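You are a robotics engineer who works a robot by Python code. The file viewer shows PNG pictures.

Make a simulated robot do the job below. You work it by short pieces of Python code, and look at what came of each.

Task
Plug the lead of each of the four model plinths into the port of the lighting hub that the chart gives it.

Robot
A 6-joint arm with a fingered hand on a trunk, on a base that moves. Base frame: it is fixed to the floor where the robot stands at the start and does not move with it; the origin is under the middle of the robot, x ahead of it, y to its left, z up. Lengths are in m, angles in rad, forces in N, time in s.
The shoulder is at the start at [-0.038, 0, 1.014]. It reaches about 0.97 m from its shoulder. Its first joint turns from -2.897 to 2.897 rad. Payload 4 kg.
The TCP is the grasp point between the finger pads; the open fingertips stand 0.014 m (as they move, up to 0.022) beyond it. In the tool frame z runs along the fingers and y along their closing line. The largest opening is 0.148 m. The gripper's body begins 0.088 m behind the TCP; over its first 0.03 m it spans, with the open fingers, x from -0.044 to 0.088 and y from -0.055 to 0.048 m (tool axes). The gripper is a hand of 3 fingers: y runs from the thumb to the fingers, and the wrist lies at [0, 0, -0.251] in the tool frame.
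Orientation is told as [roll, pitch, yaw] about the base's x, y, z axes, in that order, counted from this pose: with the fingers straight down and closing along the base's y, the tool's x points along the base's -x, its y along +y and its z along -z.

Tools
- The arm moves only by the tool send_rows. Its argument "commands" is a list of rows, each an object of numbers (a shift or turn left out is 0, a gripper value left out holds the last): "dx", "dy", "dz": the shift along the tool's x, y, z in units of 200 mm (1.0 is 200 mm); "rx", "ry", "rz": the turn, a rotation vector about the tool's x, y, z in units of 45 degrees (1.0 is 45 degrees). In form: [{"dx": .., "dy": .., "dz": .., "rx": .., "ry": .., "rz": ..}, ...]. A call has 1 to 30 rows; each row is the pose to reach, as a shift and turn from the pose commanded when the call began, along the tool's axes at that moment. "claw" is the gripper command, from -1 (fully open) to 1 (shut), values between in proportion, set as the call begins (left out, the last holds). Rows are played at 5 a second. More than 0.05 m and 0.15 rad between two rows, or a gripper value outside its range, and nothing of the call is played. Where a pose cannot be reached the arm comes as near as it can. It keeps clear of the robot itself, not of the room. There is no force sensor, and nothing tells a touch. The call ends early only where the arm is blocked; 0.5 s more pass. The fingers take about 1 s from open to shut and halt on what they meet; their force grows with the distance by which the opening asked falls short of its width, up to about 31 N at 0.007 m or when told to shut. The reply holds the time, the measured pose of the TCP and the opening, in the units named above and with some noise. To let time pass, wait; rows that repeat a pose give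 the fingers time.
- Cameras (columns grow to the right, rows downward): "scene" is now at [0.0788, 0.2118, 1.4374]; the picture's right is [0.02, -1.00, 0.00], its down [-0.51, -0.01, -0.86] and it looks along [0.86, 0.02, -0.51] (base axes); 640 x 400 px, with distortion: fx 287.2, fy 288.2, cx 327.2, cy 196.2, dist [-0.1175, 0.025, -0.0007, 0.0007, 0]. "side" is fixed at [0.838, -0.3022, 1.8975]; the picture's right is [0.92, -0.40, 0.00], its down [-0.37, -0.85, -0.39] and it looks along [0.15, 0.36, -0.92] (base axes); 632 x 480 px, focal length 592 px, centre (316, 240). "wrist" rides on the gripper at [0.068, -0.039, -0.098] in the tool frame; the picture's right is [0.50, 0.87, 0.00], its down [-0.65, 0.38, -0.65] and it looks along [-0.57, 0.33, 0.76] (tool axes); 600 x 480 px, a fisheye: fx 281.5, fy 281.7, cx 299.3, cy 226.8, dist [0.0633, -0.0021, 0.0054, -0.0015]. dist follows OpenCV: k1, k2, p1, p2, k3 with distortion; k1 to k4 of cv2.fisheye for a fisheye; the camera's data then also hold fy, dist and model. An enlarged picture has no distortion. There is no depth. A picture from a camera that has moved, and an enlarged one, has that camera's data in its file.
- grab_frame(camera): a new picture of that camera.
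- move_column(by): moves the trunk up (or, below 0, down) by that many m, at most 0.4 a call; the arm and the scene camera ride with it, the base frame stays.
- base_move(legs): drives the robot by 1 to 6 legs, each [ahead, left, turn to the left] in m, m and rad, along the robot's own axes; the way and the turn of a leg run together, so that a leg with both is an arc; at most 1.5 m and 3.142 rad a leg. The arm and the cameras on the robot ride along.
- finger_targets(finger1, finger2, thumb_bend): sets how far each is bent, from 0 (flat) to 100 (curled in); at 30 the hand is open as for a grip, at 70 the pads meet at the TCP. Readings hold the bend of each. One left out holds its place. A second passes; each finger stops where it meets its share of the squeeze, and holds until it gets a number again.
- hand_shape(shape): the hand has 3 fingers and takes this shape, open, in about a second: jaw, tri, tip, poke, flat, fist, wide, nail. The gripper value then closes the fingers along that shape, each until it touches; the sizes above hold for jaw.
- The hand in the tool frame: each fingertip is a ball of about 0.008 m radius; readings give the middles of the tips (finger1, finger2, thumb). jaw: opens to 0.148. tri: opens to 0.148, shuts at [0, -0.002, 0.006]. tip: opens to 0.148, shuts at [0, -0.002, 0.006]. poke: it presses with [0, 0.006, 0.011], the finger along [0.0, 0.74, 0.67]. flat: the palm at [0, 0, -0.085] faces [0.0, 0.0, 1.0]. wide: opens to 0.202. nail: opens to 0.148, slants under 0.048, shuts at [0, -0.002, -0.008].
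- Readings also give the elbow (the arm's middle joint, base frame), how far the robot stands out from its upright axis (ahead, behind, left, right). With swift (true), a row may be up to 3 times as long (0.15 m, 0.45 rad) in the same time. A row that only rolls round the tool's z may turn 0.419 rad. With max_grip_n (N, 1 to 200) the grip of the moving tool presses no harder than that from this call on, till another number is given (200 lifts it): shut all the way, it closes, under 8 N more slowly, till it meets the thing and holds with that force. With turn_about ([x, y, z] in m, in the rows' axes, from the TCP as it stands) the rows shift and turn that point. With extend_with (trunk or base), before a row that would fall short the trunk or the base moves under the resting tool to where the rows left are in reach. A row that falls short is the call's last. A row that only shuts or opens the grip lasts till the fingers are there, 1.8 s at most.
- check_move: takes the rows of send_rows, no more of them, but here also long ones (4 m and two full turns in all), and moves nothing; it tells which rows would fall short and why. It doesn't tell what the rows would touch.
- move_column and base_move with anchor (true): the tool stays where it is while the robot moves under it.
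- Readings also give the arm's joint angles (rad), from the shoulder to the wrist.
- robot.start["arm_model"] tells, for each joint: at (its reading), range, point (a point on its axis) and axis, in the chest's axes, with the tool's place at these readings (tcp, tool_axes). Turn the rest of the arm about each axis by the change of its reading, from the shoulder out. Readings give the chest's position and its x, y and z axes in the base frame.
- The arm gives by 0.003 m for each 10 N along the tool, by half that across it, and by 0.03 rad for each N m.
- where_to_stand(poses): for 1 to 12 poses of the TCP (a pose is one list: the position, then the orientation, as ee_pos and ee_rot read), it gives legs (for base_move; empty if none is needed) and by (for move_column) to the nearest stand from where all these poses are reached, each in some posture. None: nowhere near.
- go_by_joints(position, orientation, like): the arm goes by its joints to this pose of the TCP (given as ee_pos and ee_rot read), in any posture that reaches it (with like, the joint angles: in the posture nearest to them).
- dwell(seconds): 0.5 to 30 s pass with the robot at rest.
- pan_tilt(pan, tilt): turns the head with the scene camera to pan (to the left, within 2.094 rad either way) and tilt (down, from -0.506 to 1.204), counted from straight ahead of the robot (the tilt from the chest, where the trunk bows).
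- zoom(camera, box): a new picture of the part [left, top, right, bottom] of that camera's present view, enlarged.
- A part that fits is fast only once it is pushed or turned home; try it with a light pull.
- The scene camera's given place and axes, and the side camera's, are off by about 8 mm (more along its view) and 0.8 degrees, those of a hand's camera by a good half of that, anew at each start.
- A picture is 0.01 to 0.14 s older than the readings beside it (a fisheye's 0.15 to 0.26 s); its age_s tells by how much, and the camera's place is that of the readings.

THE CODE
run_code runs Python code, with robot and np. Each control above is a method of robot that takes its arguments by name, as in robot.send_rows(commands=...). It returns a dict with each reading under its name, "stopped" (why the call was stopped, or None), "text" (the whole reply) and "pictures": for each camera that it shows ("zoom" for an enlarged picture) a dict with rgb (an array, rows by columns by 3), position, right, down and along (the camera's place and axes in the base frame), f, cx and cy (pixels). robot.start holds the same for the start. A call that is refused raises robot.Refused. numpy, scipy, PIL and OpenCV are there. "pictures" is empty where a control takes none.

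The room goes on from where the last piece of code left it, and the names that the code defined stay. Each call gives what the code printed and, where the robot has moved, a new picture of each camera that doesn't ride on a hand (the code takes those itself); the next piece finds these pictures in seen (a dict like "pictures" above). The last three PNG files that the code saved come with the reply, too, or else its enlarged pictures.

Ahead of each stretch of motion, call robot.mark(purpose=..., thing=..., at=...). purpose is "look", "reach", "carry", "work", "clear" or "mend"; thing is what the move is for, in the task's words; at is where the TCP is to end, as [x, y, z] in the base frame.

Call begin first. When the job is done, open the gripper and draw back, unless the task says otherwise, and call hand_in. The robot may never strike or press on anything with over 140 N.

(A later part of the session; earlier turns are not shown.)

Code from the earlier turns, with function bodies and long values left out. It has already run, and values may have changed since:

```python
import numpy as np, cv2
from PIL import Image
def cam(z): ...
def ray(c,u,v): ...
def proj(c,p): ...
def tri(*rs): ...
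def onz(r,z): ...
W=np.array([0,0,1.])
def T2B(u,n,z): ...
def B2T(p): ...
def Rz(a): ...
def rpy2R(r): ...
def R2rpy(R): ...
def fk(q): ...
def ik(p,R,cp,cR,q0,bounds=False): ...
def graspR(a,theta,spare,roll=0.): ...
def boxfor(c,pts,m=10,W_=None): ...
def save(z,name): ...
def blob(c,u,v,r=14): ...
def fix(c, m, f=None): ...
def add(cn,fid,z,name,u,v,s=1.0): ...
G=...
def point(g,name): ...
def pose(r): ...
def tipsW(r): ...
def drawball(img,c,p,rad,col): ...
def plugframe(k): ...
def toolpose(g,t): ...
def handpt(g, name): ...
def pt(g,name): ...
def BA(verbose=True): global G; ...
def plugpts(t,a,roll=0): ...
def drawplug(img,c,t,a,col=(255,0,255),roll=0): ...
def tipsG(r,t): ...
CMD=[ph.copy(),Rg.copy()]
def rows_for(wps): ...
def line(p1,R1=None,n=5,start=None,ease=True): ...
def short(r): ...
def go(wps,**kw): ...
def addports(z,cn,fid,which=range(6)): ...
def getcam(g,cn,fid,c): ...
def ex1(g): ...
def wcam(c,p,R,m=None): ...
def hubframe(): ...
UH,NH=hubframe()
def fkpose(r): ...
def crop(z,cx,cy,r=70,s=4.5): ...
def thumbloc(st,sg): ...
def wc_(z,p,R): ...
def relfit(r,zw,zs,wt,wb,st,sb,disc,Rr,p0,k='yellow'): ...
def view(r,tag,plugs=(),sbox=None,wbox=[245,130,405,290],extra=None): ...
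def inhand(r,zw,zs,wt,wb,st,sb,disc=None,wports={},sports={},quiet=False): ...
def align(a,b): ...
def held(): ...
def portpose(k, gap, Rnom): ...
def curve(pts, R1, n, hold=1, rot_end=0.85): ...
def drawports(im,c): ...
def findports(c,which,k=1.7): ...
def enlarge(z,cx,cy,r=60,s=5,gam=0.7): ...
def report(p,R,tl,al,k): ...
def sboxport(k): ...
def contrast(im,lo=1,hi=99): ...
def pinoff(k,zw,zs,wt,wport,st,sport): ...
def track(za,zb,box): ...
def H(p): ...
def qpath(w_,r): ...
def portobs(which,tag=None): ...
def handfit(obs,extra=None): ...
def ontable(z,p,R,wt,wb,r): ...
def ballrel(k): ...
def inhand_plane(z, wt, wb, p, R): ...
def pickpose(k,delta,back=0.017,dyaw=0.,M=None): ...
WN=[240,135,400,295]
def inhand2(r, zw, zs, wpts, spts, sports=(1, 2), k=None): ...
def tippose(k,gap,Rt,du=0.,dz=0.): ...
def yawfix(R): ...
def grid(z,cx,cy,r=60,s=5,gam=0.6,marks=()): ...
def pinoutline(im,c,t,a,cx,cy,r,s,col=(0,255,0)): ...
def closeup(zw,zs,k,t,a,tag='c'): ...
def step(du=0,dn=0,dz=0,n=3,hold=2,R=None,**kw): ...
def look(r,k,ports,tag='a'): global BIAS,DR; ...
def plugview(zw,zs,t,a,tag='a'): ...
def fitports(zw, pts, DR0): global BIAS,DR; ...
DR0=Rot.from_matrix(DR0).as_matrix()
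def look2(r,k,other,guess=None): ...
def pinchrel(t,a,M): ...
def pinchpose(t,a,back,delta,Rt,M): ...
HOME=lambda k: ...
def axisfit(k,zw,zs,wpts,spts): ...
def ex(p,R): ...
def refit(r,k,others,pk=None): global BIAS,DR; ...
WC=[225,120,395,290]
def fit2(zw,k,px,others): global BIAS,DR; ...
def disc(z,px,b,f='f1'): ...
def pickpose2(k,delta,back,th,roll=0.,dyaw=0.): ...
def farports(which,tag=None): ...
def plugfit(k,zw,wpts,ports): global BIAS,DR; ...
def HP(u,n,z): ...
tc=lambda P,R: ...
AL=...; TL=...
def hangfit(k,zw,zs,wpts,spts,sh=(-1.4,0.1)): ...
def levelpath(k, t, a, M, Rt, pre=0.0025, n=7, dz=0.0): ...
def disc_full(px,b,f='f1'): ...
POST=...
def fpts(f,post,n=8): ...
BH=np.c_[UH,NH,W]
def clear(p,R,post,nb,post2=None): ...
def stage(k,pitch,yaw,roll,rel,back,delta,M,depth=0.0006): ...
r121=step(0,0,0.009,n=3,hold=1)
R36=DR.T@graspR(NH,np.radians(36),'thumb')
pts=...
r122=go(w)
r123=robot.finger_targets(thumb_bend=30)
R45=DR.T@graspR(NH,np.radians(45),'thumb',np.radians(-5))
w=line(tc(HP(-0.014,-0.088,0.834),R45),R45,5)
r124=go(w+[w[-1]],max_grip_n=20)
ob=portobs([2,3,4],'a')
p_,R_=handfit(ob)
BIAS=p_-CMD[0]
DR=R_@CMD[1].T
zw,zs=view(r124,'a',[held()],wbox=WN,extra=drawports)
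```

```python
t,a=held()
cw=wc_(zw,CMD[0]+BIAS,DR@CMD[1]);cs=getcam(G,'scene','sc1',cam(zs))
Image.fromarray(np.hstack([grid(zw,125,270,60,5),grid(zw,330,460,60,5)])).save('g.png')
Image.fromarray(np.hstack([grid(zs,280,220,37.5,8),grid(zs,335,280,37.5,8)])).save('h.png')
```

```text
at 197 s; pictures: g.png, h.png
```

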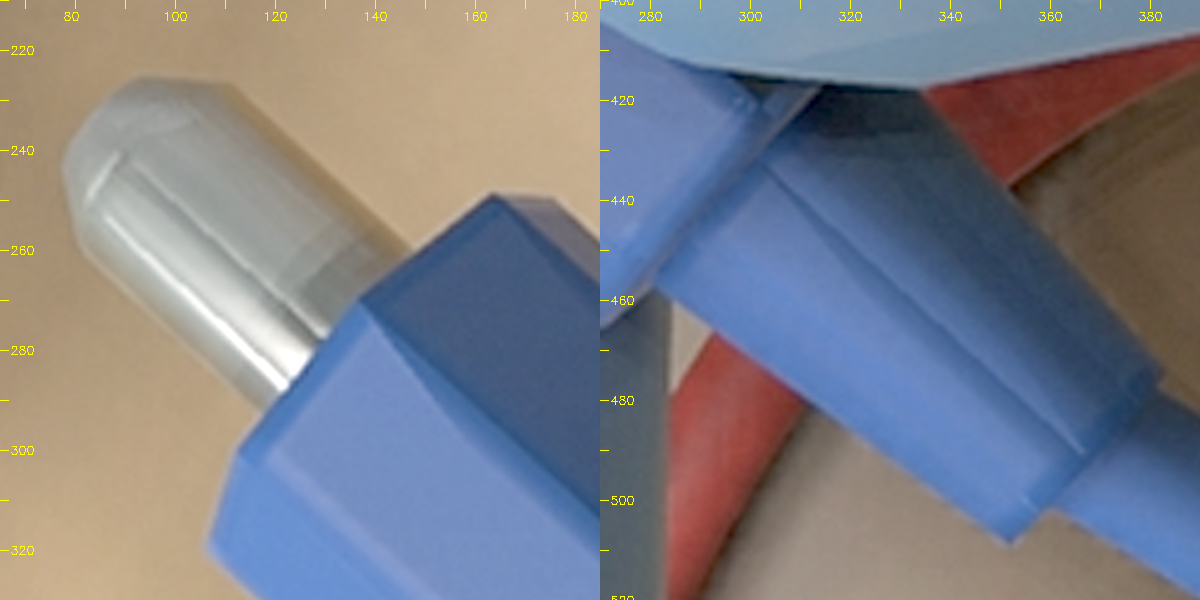

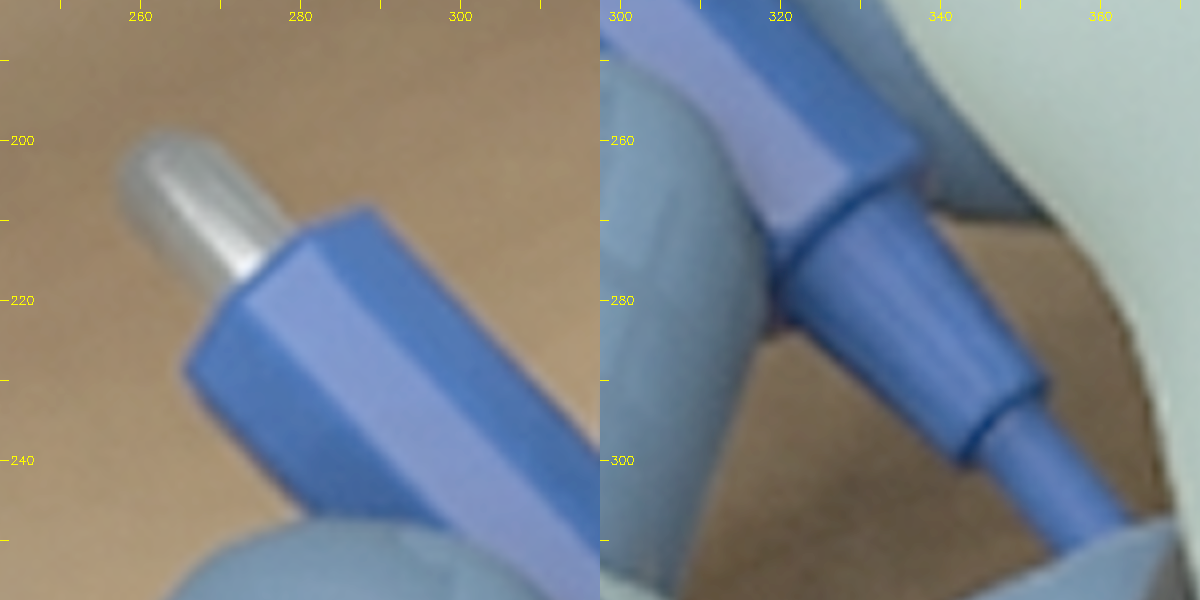

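```python
TLr,ALr=TL.copy(),AL.copy()
TL,AL=inhand2(r124,zw,zs,{-0.0013:(96,242.5),0.0055:(140.5,284.5),0.0415:(367,492.3)},{-0.0013:(263.8,205),0.0055:(277.3,218.5),0.0415:(348,295.3)},sports=(2,3),k=3)
print(TL,AL,TLr,ALr,'rel',np.degrees(np.arctan2(AL[2],-AL[1])))
POST['j31']=[(0.077,0.0068),(0.0715,-0.0145),(0.0675,-0.0482),(0.034,-0.093)]
def thumbclear(p,R,post='j31'):
    T,tr=fpts('thumb',post);X=(T@R.T+p-HP(0,0,0))@BH
    bx=lambda lo,hi:(np.linalg.norm(np.maximum(0,np.maximum(np.array(lo)-X,X-np.array(hi))),axis=1)-tr).min()
    return round(1000*bx([-0.094,0,0.7],[0.094,0.088,0.8695]),1),round(1000*bx([-0.0105,0.034,0.8],[0.0105,0.056,0.8765]),1)
for lean in (47,49,51):
  for roll in (0,-5,-8):
    for yaw in (0,3,6):
        R=yawfix(graspR(NH,np.radians(lean),'thumb',np.radians(roll)));R=Rz(np.radians(yaw))@R
        p,_=tippose(3,-0.001,R);p=p+BIAS;c=clear(p,R,'nail',[1])
        print(lean,roll,yaw,'pitch %.1f'%np.degrees(np.arcsin((R@AL)[2])),'thumb31',thumbclear(p,R),'thumb30',thumbclear(p,R,'j30'),'bench %.1f nb %.1f'%(c['bench']*1000,c['nb1']*1000))
```

```text
yaw(left+) 2.0 pitch 11.6 res [ 0.9  1.3 -1.  -1.   0.  -0.2  0.8 -0.   0.1  0.4 -0.7 -0.5 -0.1  0.1] scene shift [-1.1 -0. ]
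    ball: right 0.0109 fwd -0.0215 up 0.0037
    ball: right -0.0128 fwd -0.0206 up 0.0016
  pin to port: u -0.0011 gap 0.0583 z 0.0042
[ 0.0003 -0.0151  0.0075] [-0.0101 -0.837   0.5471] [-0.0001 -0.0155  0.0059] [-0.0386 -0.8736  0.4851] rel 33.16808075257656
47 0 0 pitch 13.8 thumb31 (np.float64(1.0), np.float64(-4.1)) thumb30 (np.float64(5.6), np.float64(-0.6)) bench 13.8 nb 10.6
47 0 3 pitch 13.8 thumb31 (np.float64(1.0), np.float64(-2.1)) thumb30 (np.float64(5.6), np.float64(0.7)) bench 13.8 nb 13.8
47 0 6 pitch 13.8 thumb31 (np.float64(1.0), np.float64(-0.0)) thumb30 (np.float64(5.6), np.float64(2.3)) bench 13.8 nb 17.0
47 -5 0 pitch 13.7 thumb31 (np.float64(0.8), np.float64(-1.3)) thumb30 (np.float64(5.3), np.float64(1.3)) bench 11.1 nb 10.6
47 -5 3 pitch 13.7 thumb31 (np.float64(0.8), np.float64(0.8)) thumb30 (np.float64(5.3), np.float64(3.1)) bench 11.1 nb 13.8
47 -5 6 pitch 13.7 thumb31 (np.float64(0.8), np.float64(3.0)) thumb30 (np.float64(5.3), np.float64(5.0)) bench 11.1 nb 16.8
47 -8 0 pitch 13.6 thumb31 (np.float64(0.5), np.float64(0.4)) thumb30 (np.float64(5.0), np.float64(2.7)) bench 9.6 nb 10.8
47 -8 3 pitch 13.6 thumb31 (np.float64(0.5), np.float64(2.6)) thumb30 (np.float64(5.0), np.float64(4.7)) bench 9.6 nb 14.0
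47 -8 6 pitch 13.6 thumb31 (np.float64(0.5), np.float64(4.7)) thumb30 (np.float64(5.0), np.float64(6.7)) bench 9.6 nb 17.1
49 0 0 pitch 15.8 thumb31 (np.float64(2.4), np.float64(-3.2)) thumb30 (np.float64(7.1), np.float64(0.7)) bench 12.5 nb 10.9
49 0 3 pitch 15.8 thumb31 (np.float64(2.4), np.float64(-1.5)) thumb30 (np.float64(7.1), np.float64(1.8)) bench 12.5 nb 14.0
49 0 6 pitch 15.8 thumb31 (np.float64(2.4), np.float64(0.3)) thumb30 (np.float64(7.1), np.float64(3.2)) bench 12.5 nb 17.2
49 -5 0 pitch 15.7 thumb31 (np.float64(2.2), np.float64(-0.7)) thumb30 (np.float64(6.8), np.float64(2.4)) bench 9.9 nb 11.0
49 -5 3 pitch 15.7 thumb31 (np.float64(2.2), np.float64(1.2)) thumb30 (np.float64(6.8), np.float64(4.0)) bench 9.9 nb 14.2
49 -5 6 pitch 15.7 thumb31 (np.float64(2.2), np.float64(3.2)) thumb30 (np.float64(6.8), np.float64(5.7)) bench 9.9 nb 17.2
49 -8 0 pitch 15.6 thumb31 (np.float64(1.9), np.float64(0.9)) thumb30 (np.float64(6.5), np.float64(3.6)) bench 8.3 nb 11.3
49 -8 3 pitch 15.6 thumb31 (np.float64(1.9), np.float64(2.9)) thumb30 (np.float64(6.5), np.float64(5.4)) bench 8.3 nb 14.4
49 -8 6 pitch 15.6 thumb31 (np.float64(1.9), np.float64(4.9)) thumb30 (np.float64(6.5), np.float64(7.3)) bench 8.3 nb 17.5
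51 0 0 pitch 17.8 thumb31 (np.float64(3.8), np.float64(-2.1)) thumb30 (np.float64(8.5), np.float64(2.1)) bench 11.2 nb 11.3
51 0 3 pitch 17.8 thumb31 (np.float64(3.8), np.float64(-0.8)) thumb30 (np.float64(8.5), np.float64(3.0)) bench 11.2 nb 14.3
51 0 6 pitch 17.8 thumb31 (np.float64(3.8), np.float64(0.8)) thumb30 (np.float64(8.5), np.float64(4.2)) bench 11.2 nb 17.4
51 -5 0 pitch 17.7 thumb31 (np.float64(3.6), np.float64(-0.0)) thumb30 (np.float64(8.3), np.float64(3.6)) bench 8.6 nb 11.5
51 -5 3 pitch 17.7 thumb31 (np.float64(3.6), np.float64(1.7)) thumb30 (np.float64(8.3), np.float64(4.9)) bench 8.6 nb 14.6
51 -5 6 pitch 17.7 thumb31 (np.float64(3.6), np.float64(3.5)) thumb30 (np.float64(8.3), np.float64(6.5)) bench 8.6 nb 17.5
51 -8 0 pitch 17.6 thumb31 (np.float64(3.3), np.float64(1.5)) thumb30 (np.float64(8.0), np.float64(4.7)) bench 7.1 nb 11.9
51 -8 3 pitch 17.6 thumb31 (np.float64(3.3), np.float64(3.3)) thumb30 (np.float64(8.0), np.float64(6.3)) bench 7.1 nb 14.9
51 -8 6 pitch 17.6 thumb31 (np.float64(3.3), np.float64(5.2)) thumb30 (np.float64(8.0), np.float64(8.0)) bench 7.1 nb 17.9
at 197 s; pictures: none, as the robot has not moved
```

```python
Rt=Rz(np.radians(4))@yawfix(graspR(NH,np.radians(50),'thumb',np.radians(-8)))
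p1,R1=tippose(3,0.0045,Rt);pm,_=tippose(3,0.028,Rt,du=0.001,dz=0.005)
w=curve([pm,p1],R1,9,hold=2,rot_end=0.5)
qpath(w,r124)
for p,R in w: print(thumbclear(p+BIAS,DR@R))
```

```text
[0.05 0.67 1.51 1.42 0.41 1.18] 0.0 pinch [-0.0143 -0.0864  0.8306] thumb [-0.02   -0.0128  0.8858]
[0.05 0.68 1.5  1.47 0.41 1.13] 0.0 pinch [-0.0135 -0.0812  0.8304] thumb [-0.02   -0.0085  0.8868]
[0.05 0.69 1.49 1.54 0.41 1.06] 0.0 pinch [-0.0126 -0.074   0.83  ] thumb [-0.0203 -0.0027  0.888 ]
[0.04 0.7  1.48 1.61 0.41 0.98] 0.0 pinch [-0.0119 -0.0657  0.8295] thumb [-0.0209  0.004   0.8892]
[0.04 0.72 1.45 1.64 0.41 0.95] 0.0 pinch [-0.0117 -0.0571  0.8291] thumb [-0.0214  0.0117  0.8897]
[0.03 0.74 1.42 1.61 0.4  0.99] 0.0 pinch [-0.0118 -0.049   0.828 ] thumb [-0.0215  0.0198  0.8886]
[0.02 0.75 1.39 1.58 0.39 1.02] 0.0 pinch [-0.0121 -0.042   0.8263] thumb [-0.0218  0.0268  0.8869]
[0.01 0.76 1.37 1.57 0.39 1.04] 0.0 pinch [-0.0124 -0.0369  0.8249] thumb [-0.0221  0.0319  0.8855]
[0.01 0.77 1.37 1.56 0.39 1.05] 0.0 pinch [-0.0127 -0.0345  0.8241] thumb [-0.0224  0.0343  0.8847]
[0.01 0.77 1.37 1.56 0.39 1.05] 0.0 pinch [-0.0127 -0.0345  0.8241] thumb [-0.0224  0.0343  0.8847]
[0.01 0.77 1.37 1.56 0.39 1.05] 0.0 pinch [-0.0127 -0.0345  0.8241] thumb [-0.0224  0.0343  0.8847]
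(np.float64(11.5), np.float64(42.4))
(np.float64(8.9), np.float64(38.3))
(np.float64(6.9), np.float64(32.8))
(np.float64(7.2), np.float64(26.7))
(np.float64(7.6), np.float64(19.9))
(np.float64(6.5), np.float64(12.7))
(np.float64(4.8), np.float64(7.3))
(np.float64(3.4), np.float64(4.5))
(np.float64(2.6), np.float64(3.9))
(np.float64(2.6), np.float64(3.9))
(np.float64(2.6), np.float64(3.9))
at 197 s; pictures: none, as the robot has not moved
```

```python
r125=go(w);print(r125['fingertips'])
DR=DR0.copy();ob=portobs([2,4,5],'a');p_,R_=handfit(ob);BIAS=p_-CMD[0];DR=R_@CMD[1].T;print('bias',BIAS@np.c_[UH,NH,W])
zw,zs=view(r125,'a',[held()],sbox=sboxport(3),wbox=WC,extra=drawports)
closeup(zw,zs,3,*held());plugview(zw,zs,*held())
```

```text
t 198.9 stop None ee-cmd [-0.0002 -0.0003 -0.0003] rot [ 0.0027 -0.0004  0.0018] bend [73.0, 73.0, 32.0] tips [[0.0118, 0.0059, -0.0095], [-0.012, 0.0053, -0.0092]] q [0.012, 0.766, 0.0, 1.368, 1.567, 0.387, 1.044]
[[0.0118, 0.0059, -0.0095], [-0.012, 0.0053, -0.0092], [0.0, -0.0779, 0.0055]]
hand shift (u,n,z) [-0.0008 -0.0007  0.001 ] +- [0.0001 0.0001 0.0002] rot [-0.0004 -0.0013  0.0008] res [ 0.2 -0.1 -0.1  0.5 -0.1 -0.3]
bias [-0.0004  0.0004 -0.0016]
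pred t [153.9896 292.4775] port [133.1128 246.2193]
pred t [277.7958 224.8965] port [263.4387 212.0809]
at 199 s; pictures: scene, side, c_w.png, c_s.png, a_v.png
```

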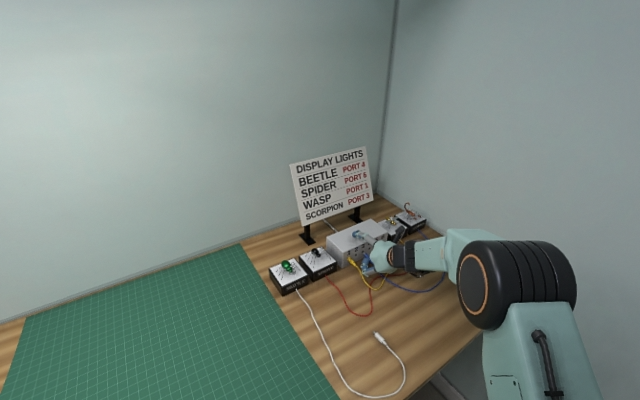

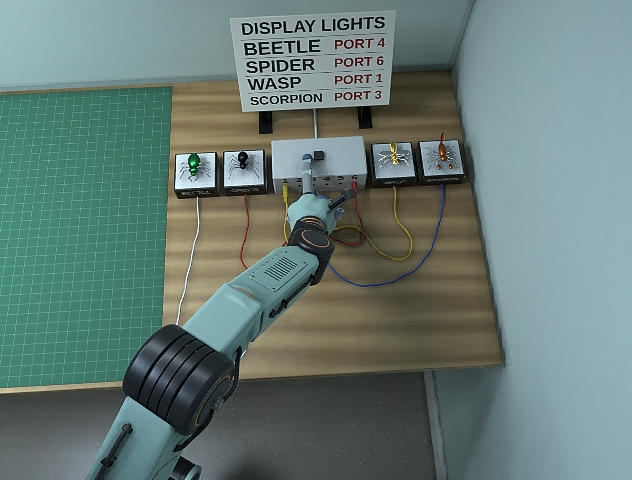

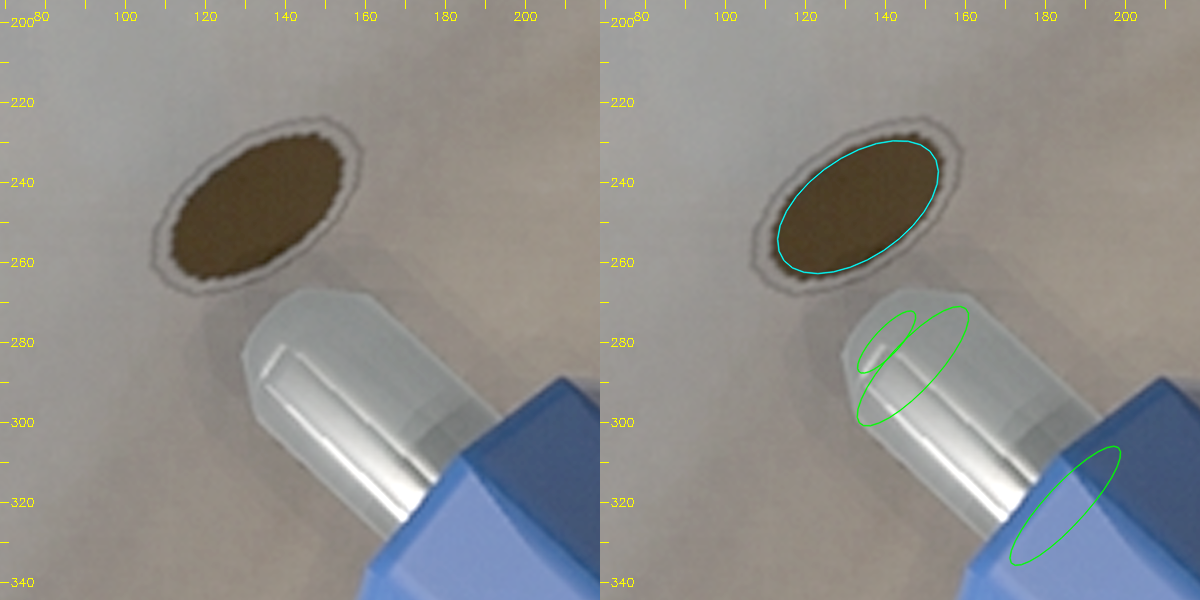

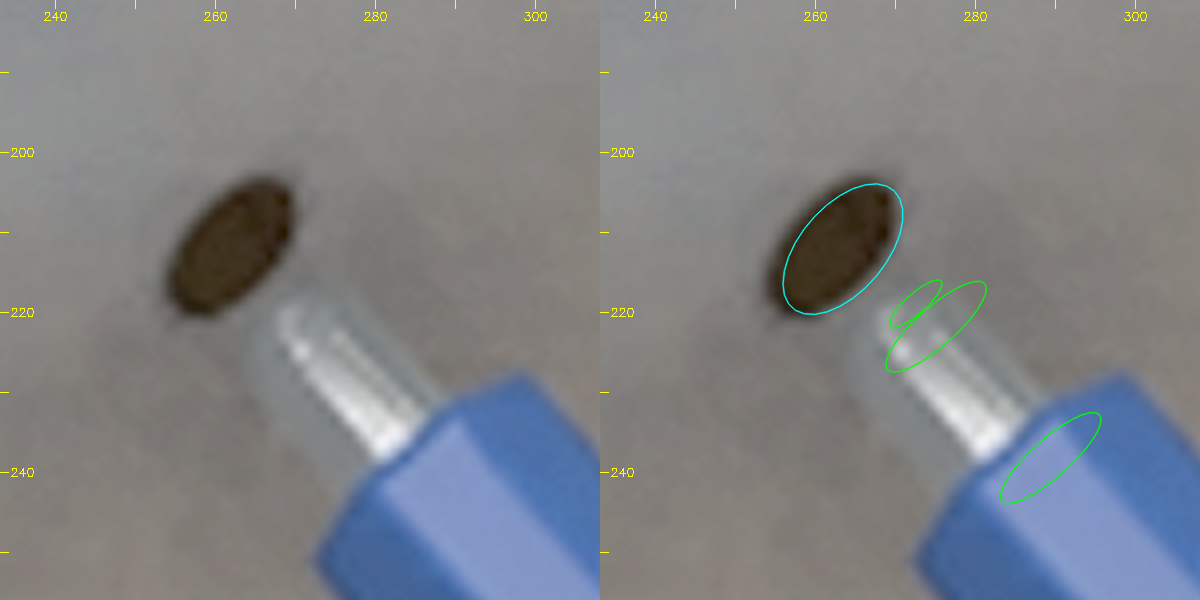

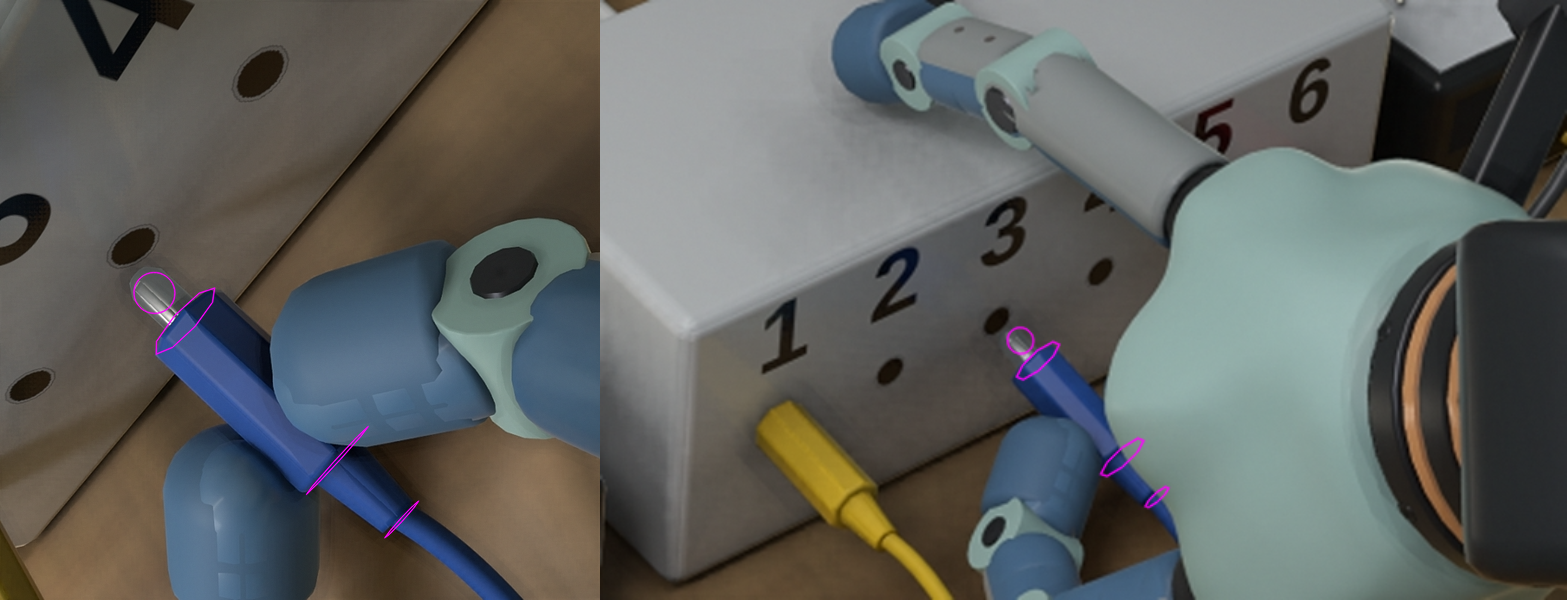

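```python
x=pinoff(3,zw,zs,(147.3,284),(133,246),(270.2,223),(262,211.8))
t,a=held();print('model',(t+0.0013*a-point(G,'p3'))@np.c_[UH,NH,W],'pitch',np.degrees(np.arcsin(a[2])),'yaw',np.degrees(np.arctan2(-a@UH,a@NH)))
```

```text
pin end to port: u -0.0014 z 0.0003 gap scene 0.0030 gap wrist 0.0031 +- [0.0002 0.0003 0.0003 0.0003]
model [-0.0009 -0.0065  0.0014] pitch 16.590042529803775 yaw 4.054537102417295
at 199 s; pictures: none, as the robot has not moved
```

```python
robot.mark(purpose='work',thing='scorpion lead plug (blue) into port 3',at=[float(x) for x in CMD[0]+0.006*NH])
r126=step(0.0014,0.0032,0.0,n=3,hold=1)
DR=DR0.copy();ob=portobs([2,4,5],'a');p_,R_=handfit(ob);BIAS=p_-CMD[0];DR=R_@CMD[1].T;print('bias',BIAS@np.c_[UH,NH,W])
zw,zs=view(r126,'a',[held()],sbox=sboxport(3),wbox=WC,extra=drawports)
closeup(zw,zs,3,*held());plugview(zw,zs,*held())
t,a=held();print('model',(t+0.0013*a-point(G,'p3'))@np.c_[UH,NH,W])
```

```text
t 199.9 stop None ee-cmd [-0.0002  0.0004 -0.0001] rot [ 0.0027 -0.0004  0.0018] bend [73.0, 73.0, 32.0] tips [[0.0118, 0.0059, -0.0095], [-0.0124, 0.0048, -0.0087]] q [0.009, 0.778, 0.0, 1.344, 1.534, 0.386, 1.08]
hand shift (u,n,z) [0.0003 0.0006 0.0001] +- [0.0001 0.0001 0.0002] rot [-0.0004 -0.0012  0.0007] res [ 0.2 -0.1 -0.2  0.4 -0.  -0.3]
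bias [-0.0001  0.001  -0.0015]
pred t [153.9896 292.4775] port [141.1195 275.9138]
pred t [274.0236 215.6176] port [263.4387 212.0809]
model [ 0.0008 -0.0027  0.0015]
at 200 s; pictures: scene, side, c_w.png, c_s.png, a_v.png
```

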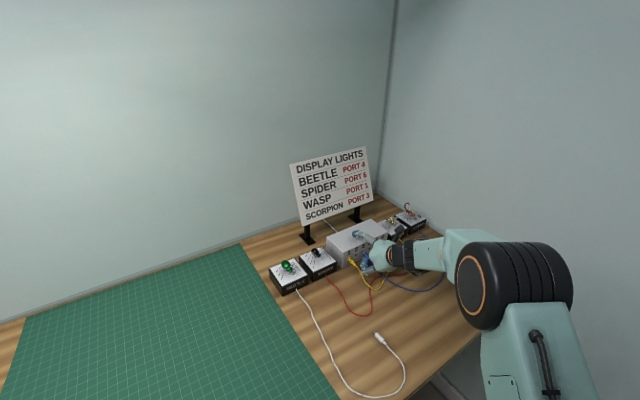

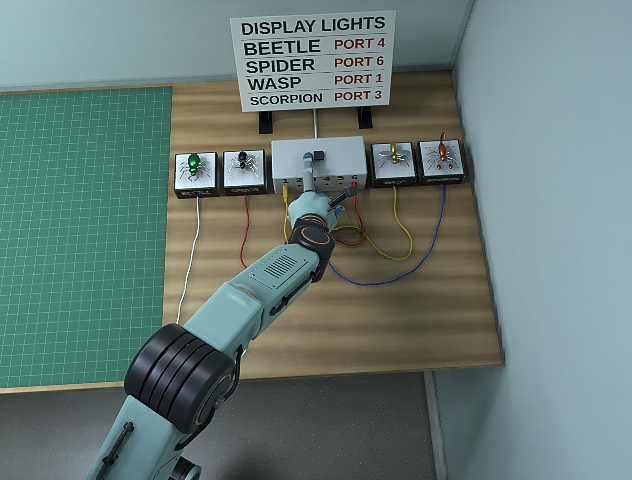

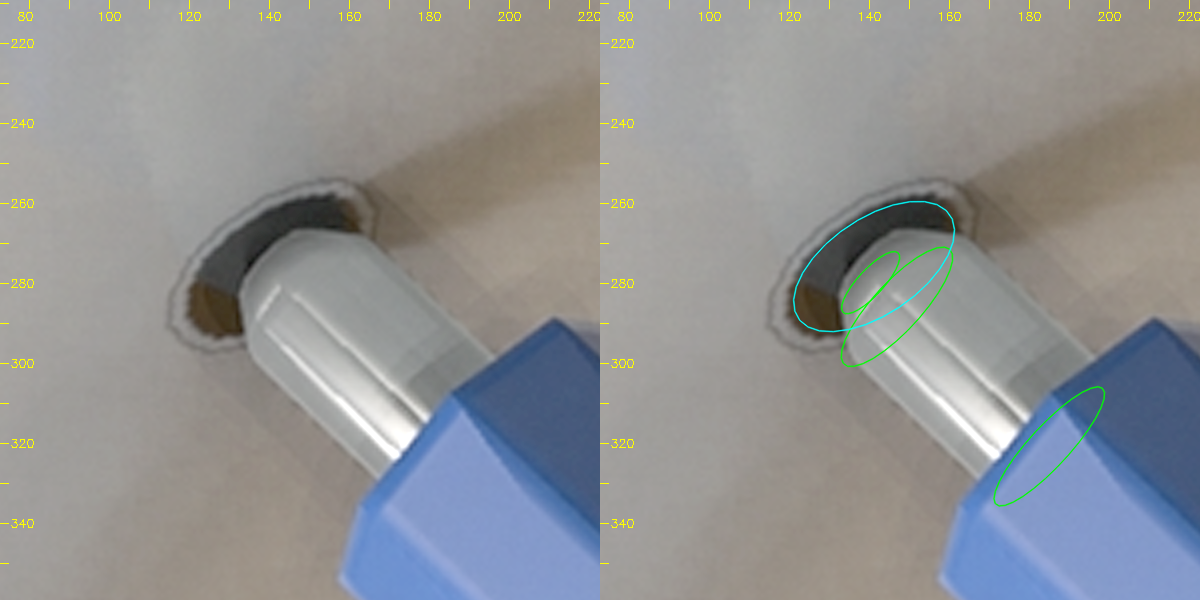

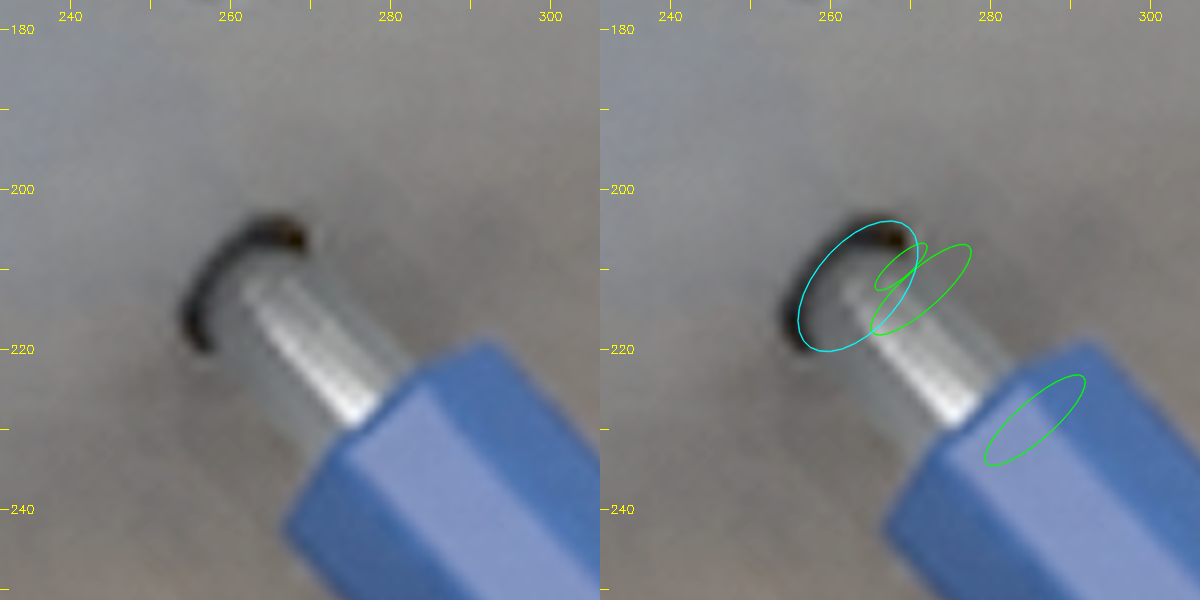

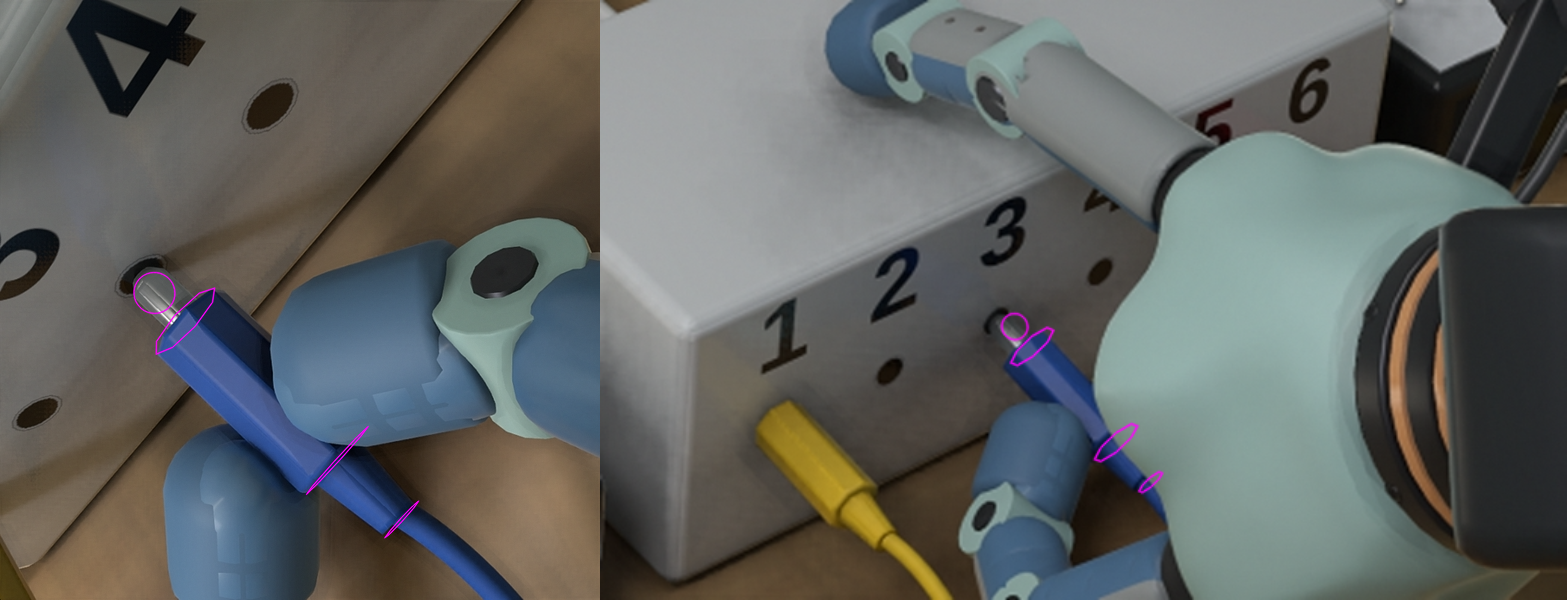

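```python
x=pinoff(3,zw,zs,(150.2,283.7),(141,275.8),(264,214.6),(262,211.8))
```

```text
pin end to port: u 0.0001 z -0.0005 gap scene -0.0016 gap wrist -0.0010 +- [0.0002 0.0003 0.0003 0.0003]
at 200 s; pictures: none, as the robot has not moved
```

```python
r127=step(0.0,0.0028,0.0012,n=3,hold=1)
DR=DR0.copy();ob=portobs([2,4,5],'a');p_,R_=handfit(ob);BIAS=p_-CMD[0];DR=R_@CMD[1].T;print('bias',BIAS@np.c_[UH,NH,W])
zw,zs=view(r127,'a',[held()],sbox=sboxport(3),wbox=WC,extra=drawports)
closeup(zw,zs,3,*held());plugview(zw,zs,*held())
t,a=held();print('model',(t+0.0013*a-point(G,'p3'))@np.c_[UH,NH,W])
```

```text
t 200.8 stop None ee-cmd [-0.0004 -0.0014  0.0008] rot [ 0.0027 -0.0004  0.0018] bend [72.0, 72.0, 32.0] tips [[0.0118, 0.0059, -0.0095], [-0.0121, 0.0055, -0.0078]] q [0.009, 0.777, 0.0, 1.34, 1.522, 0.386, 1.096]
hand shift (u,n,z) [ 0.0004 -0.0017 -0.0002] +- [0.0001 0.0001 0.0002] rot [-0.0003 -0.0009  0.0006] res [ 0.2 -0.  -0.2  0.3  0.  -0.2]
bias [ 0.0003 -0.0007 -0.0017]
pred t [153.9896 292.4775] port [149.1396 284.4216]
pred t [273.0156 210.5613] port [263.4387 212.0809]
model [ 0.0012 -0.0016  0.0025]
at 201 s; pictures: scene, side, c_w.png, c_s.png, a_v.png
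```

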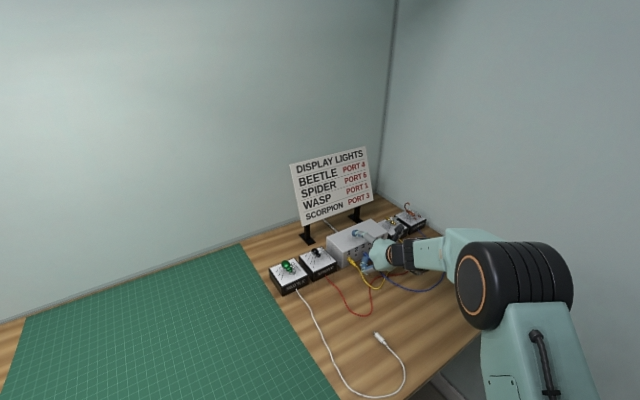

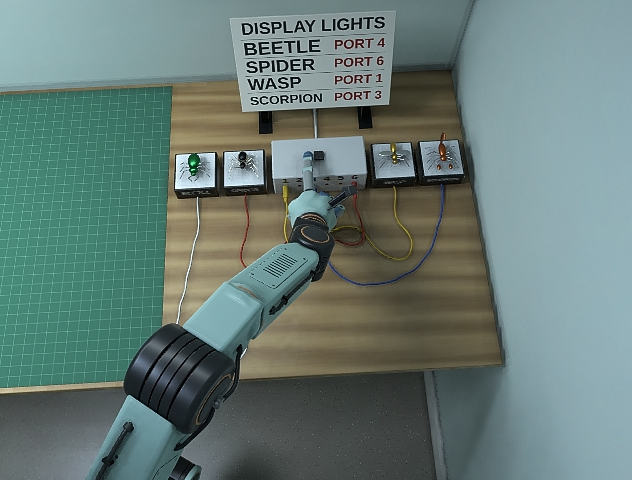

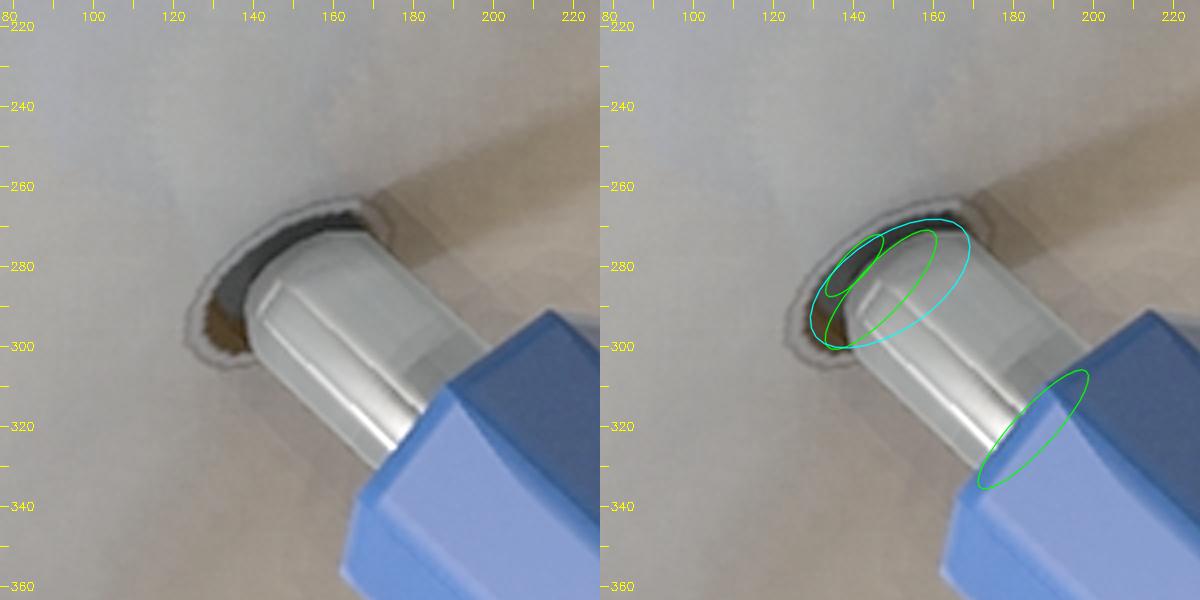

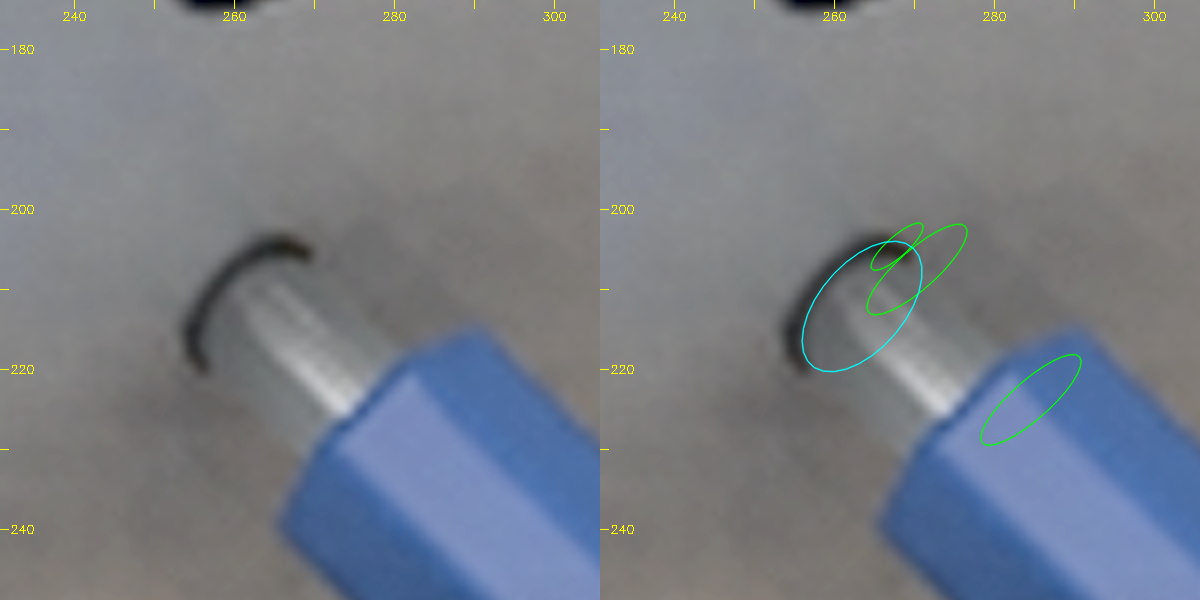

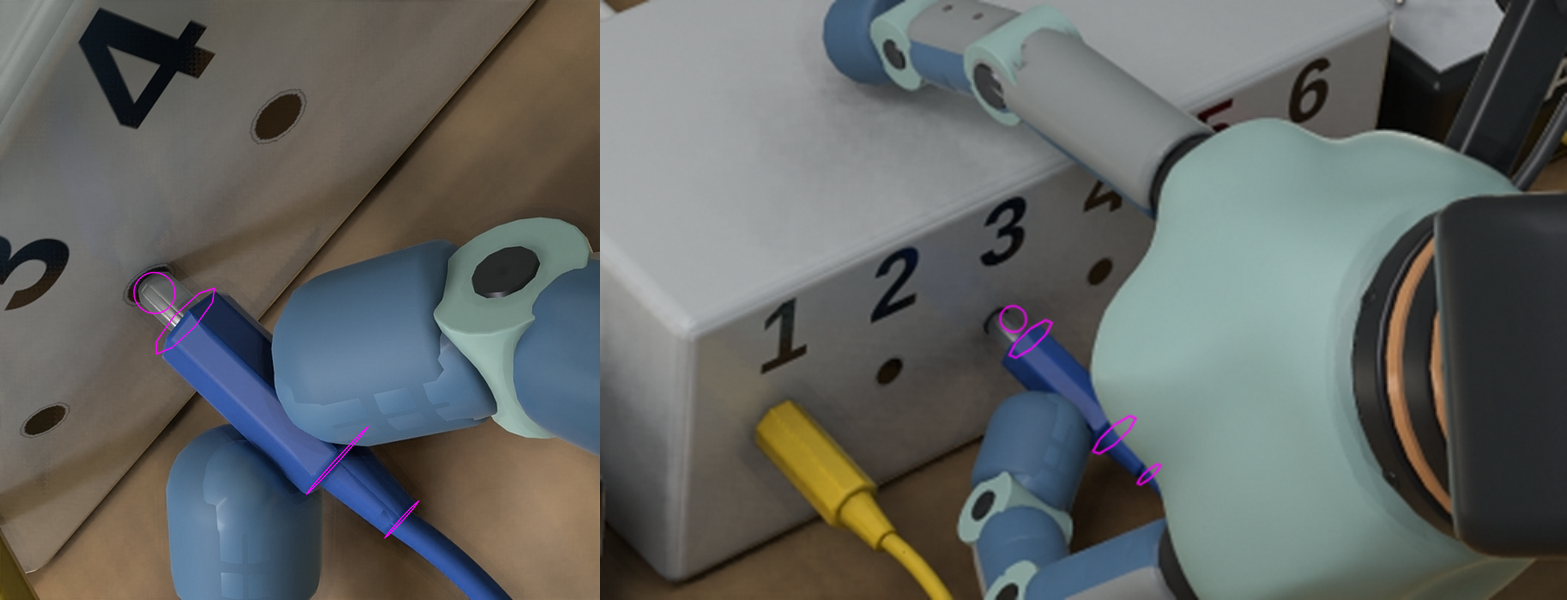

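```python
POST['j61']=[(0.025,0.0056),(0.0407,-0.0093),(0.0526,-0.0414),(0.034,-0.093)]
p,R=CMD[0]+BIAS,DR@CMD[1]
for post in ('nail','j61','j64'): print(post,{k:round(v*1000,1) for k,v in clear(p,R,post,[1]).items()})
for tp in ([0.0219,0.0117,0.0056],[-0.0214,0.013,0.0056]): print(H(p+R@np.array(tp)))
k_=640/967
ta,aa=hangfit(3,zw,zs,{-0.0013:(155,287),0.0055:(193.5,324.5)},{0.0055:(278.5,227)},sh=(-1.4,-0.3))
```

```text
nail {'bench': np.float64(9.8), 'nb1': np.float64(16.6), 'top': np.float64(9.4), 'button': np.float64(6.9)}
j61 {'bench': np.float64(4.4), 'nb1': np.float64(15.9), 'top': np.float64(9.4), 'button': np.float64(6.9)}
j64 {'bench': np.float64(6.6), 'nb1': np.float64(16.4), 'top': np.float64(9.4), 'button': np.float64(6.9)}
[ 0.0116 -0.0211  0.8188]
[-0.0311 -0.0226  0.8117]
tip depth 0.0002 yaw 4.2 pitch 13.3 off [0.0003 0.    ] res [ 0.2  0.6 -1.1 -0.9  0.7  1.5  0.5  0.1]
at 201 s; pictures: none, as the robot has not moved
```

```python
r128=robot.finger_targets(finger1=61,finger2=61);short(r128)
DR=DR0.copy();ob=portobs([2,4,5],'a');p_,R_=handfit(ob);BIAS=p_-CMD[0];DR=R_@CMD[1].T;print('bias',BIAS@np.c_[UH,NH,W])
zw,zs=view(r128,'a',[(ta,aa)],sbox=sboxport(3),wbox=WC,extra=drawports)
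closeup(zw,zs,3,ta,aa);plugview(zw,zs,ta,aa)
```

```text
t 202.1 stop None ee-cmd [-0.0014  0.0009  0.0005] rot [ 0.0021 -0.0023  0.0018] bend [65.0, 65.0, 30.0] tips [[0.017, 0.0102, 0.0021], [-0.0172, 0.0099, 0.0022]] q [0.009, 0.777, 0.0, 1.339, 1.52, 0.386, 1.096]
hand shift (u,n,z) [-0.0004  0.0012  0.0011] +- [0.0001 0.0001 0.0002] rot [-0.0004 -0.0012  0.0006] res [ 0.3 -0.1 -0.3  0.3  0.1 -0.2]
bias [-0.0001  0.0005 -0.0006]
pred t [174.3135 299.5381] port [161.1839 289.2587]
pred t [269.1223 216.9742] port [263.4387 212.0809]
at 202 s; pictures: scene, side, c_w.png, c_s.png, a_v.png
```

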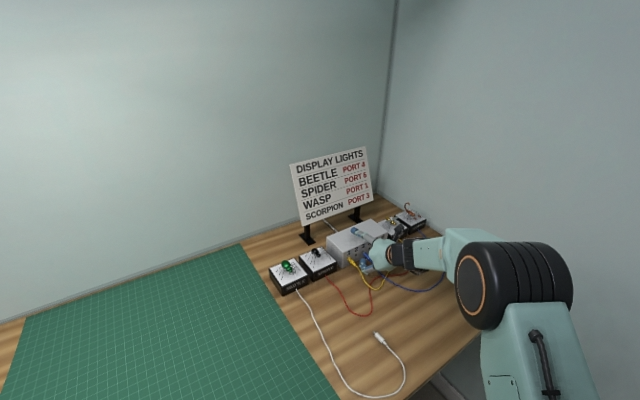

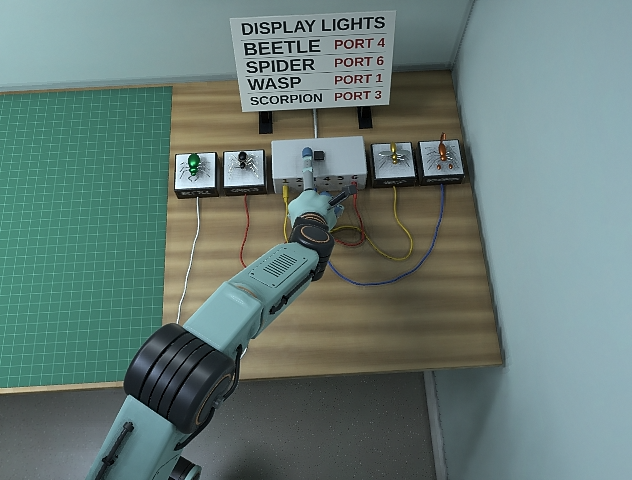

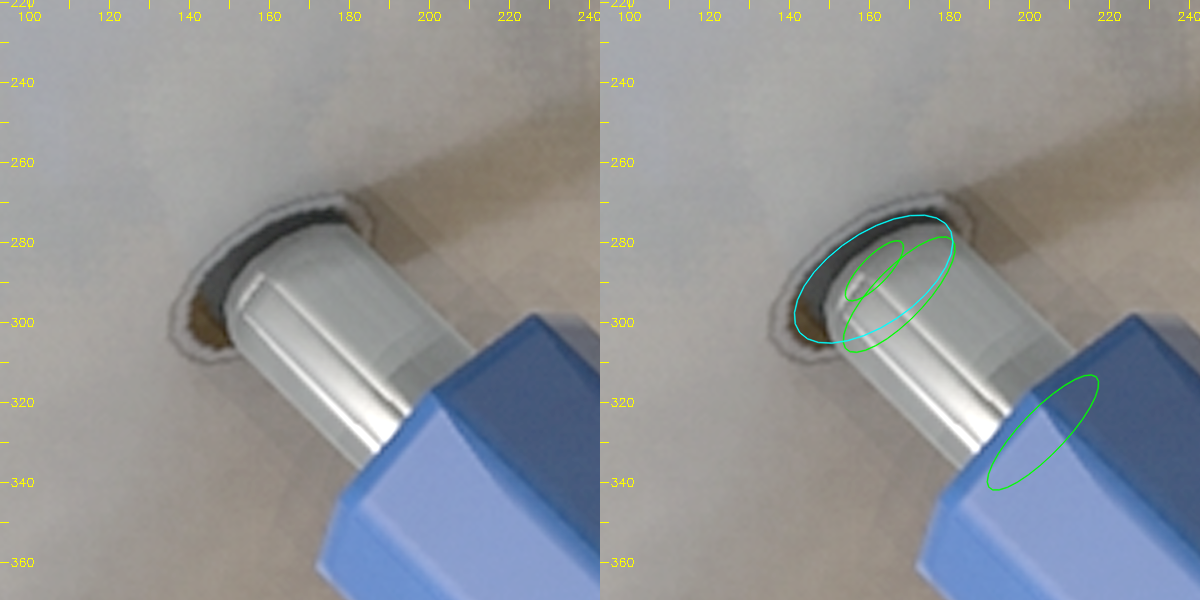

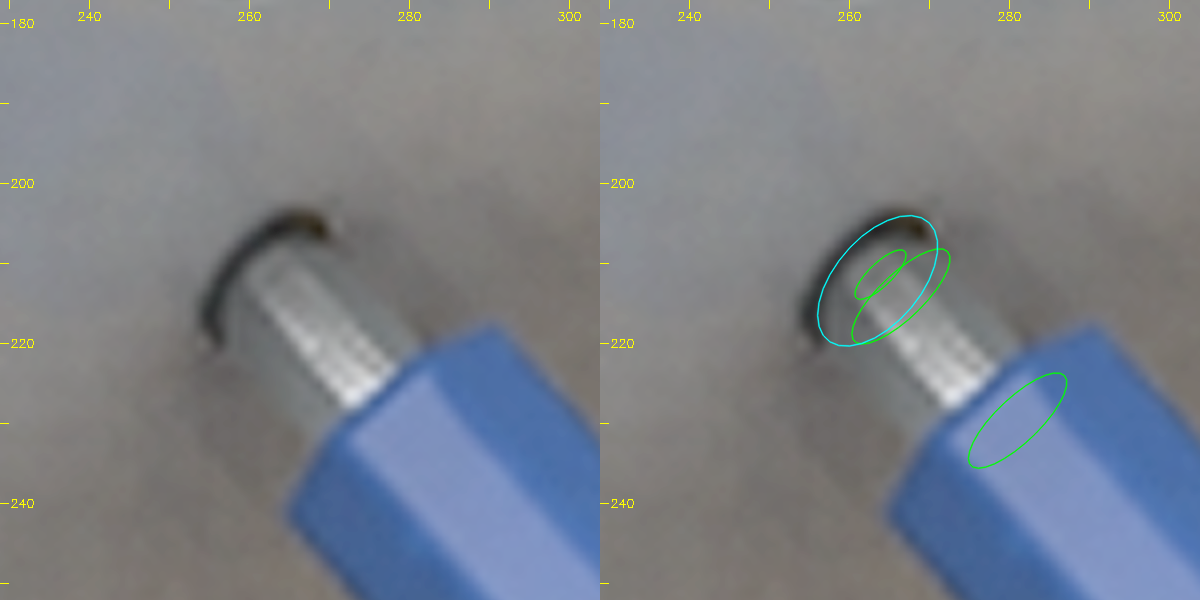

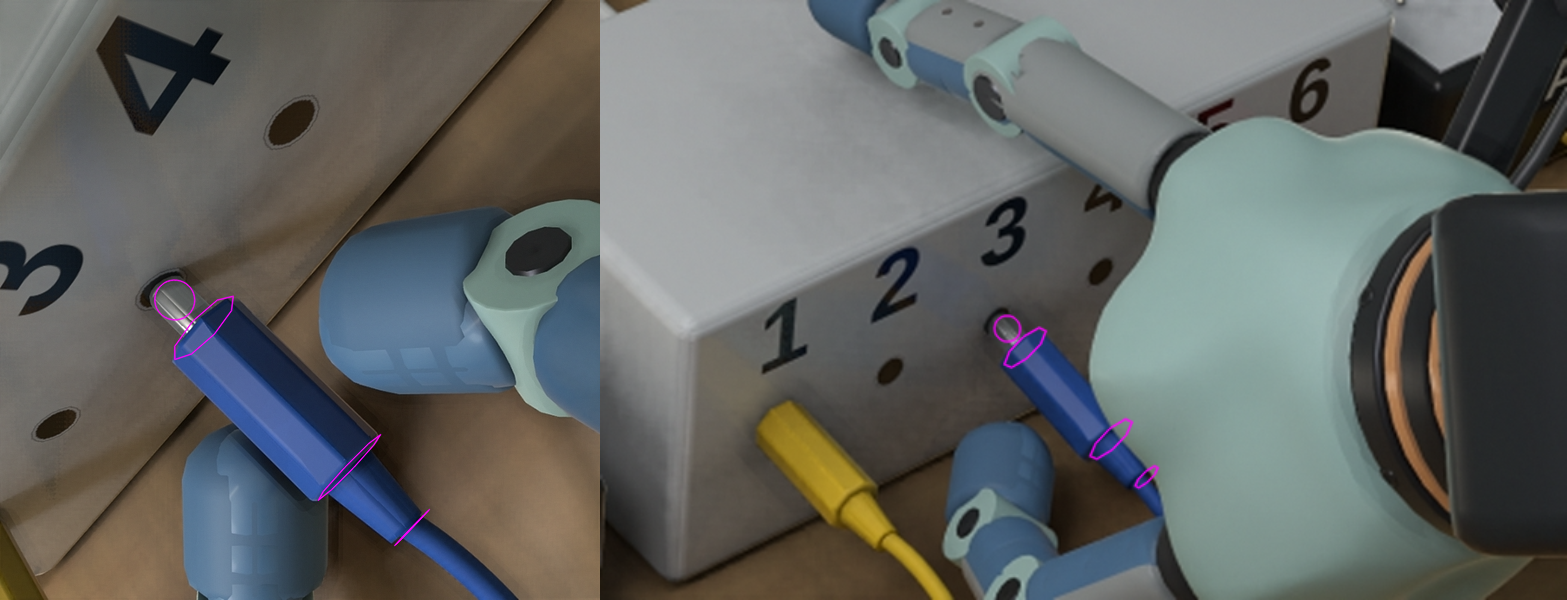

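```python
cw=wc_(zw,CMD[0]+BIAS,DR@CMD[1]);cs=getcam(G,'scene','sc1',cam(zs))
Image.fromarray(np.hstack([grid(zw,375,490,60,5),grid(zs,345,300,37.5,8)])).save('g.png')
```

```text
at 202 s; pictures: g.png
```

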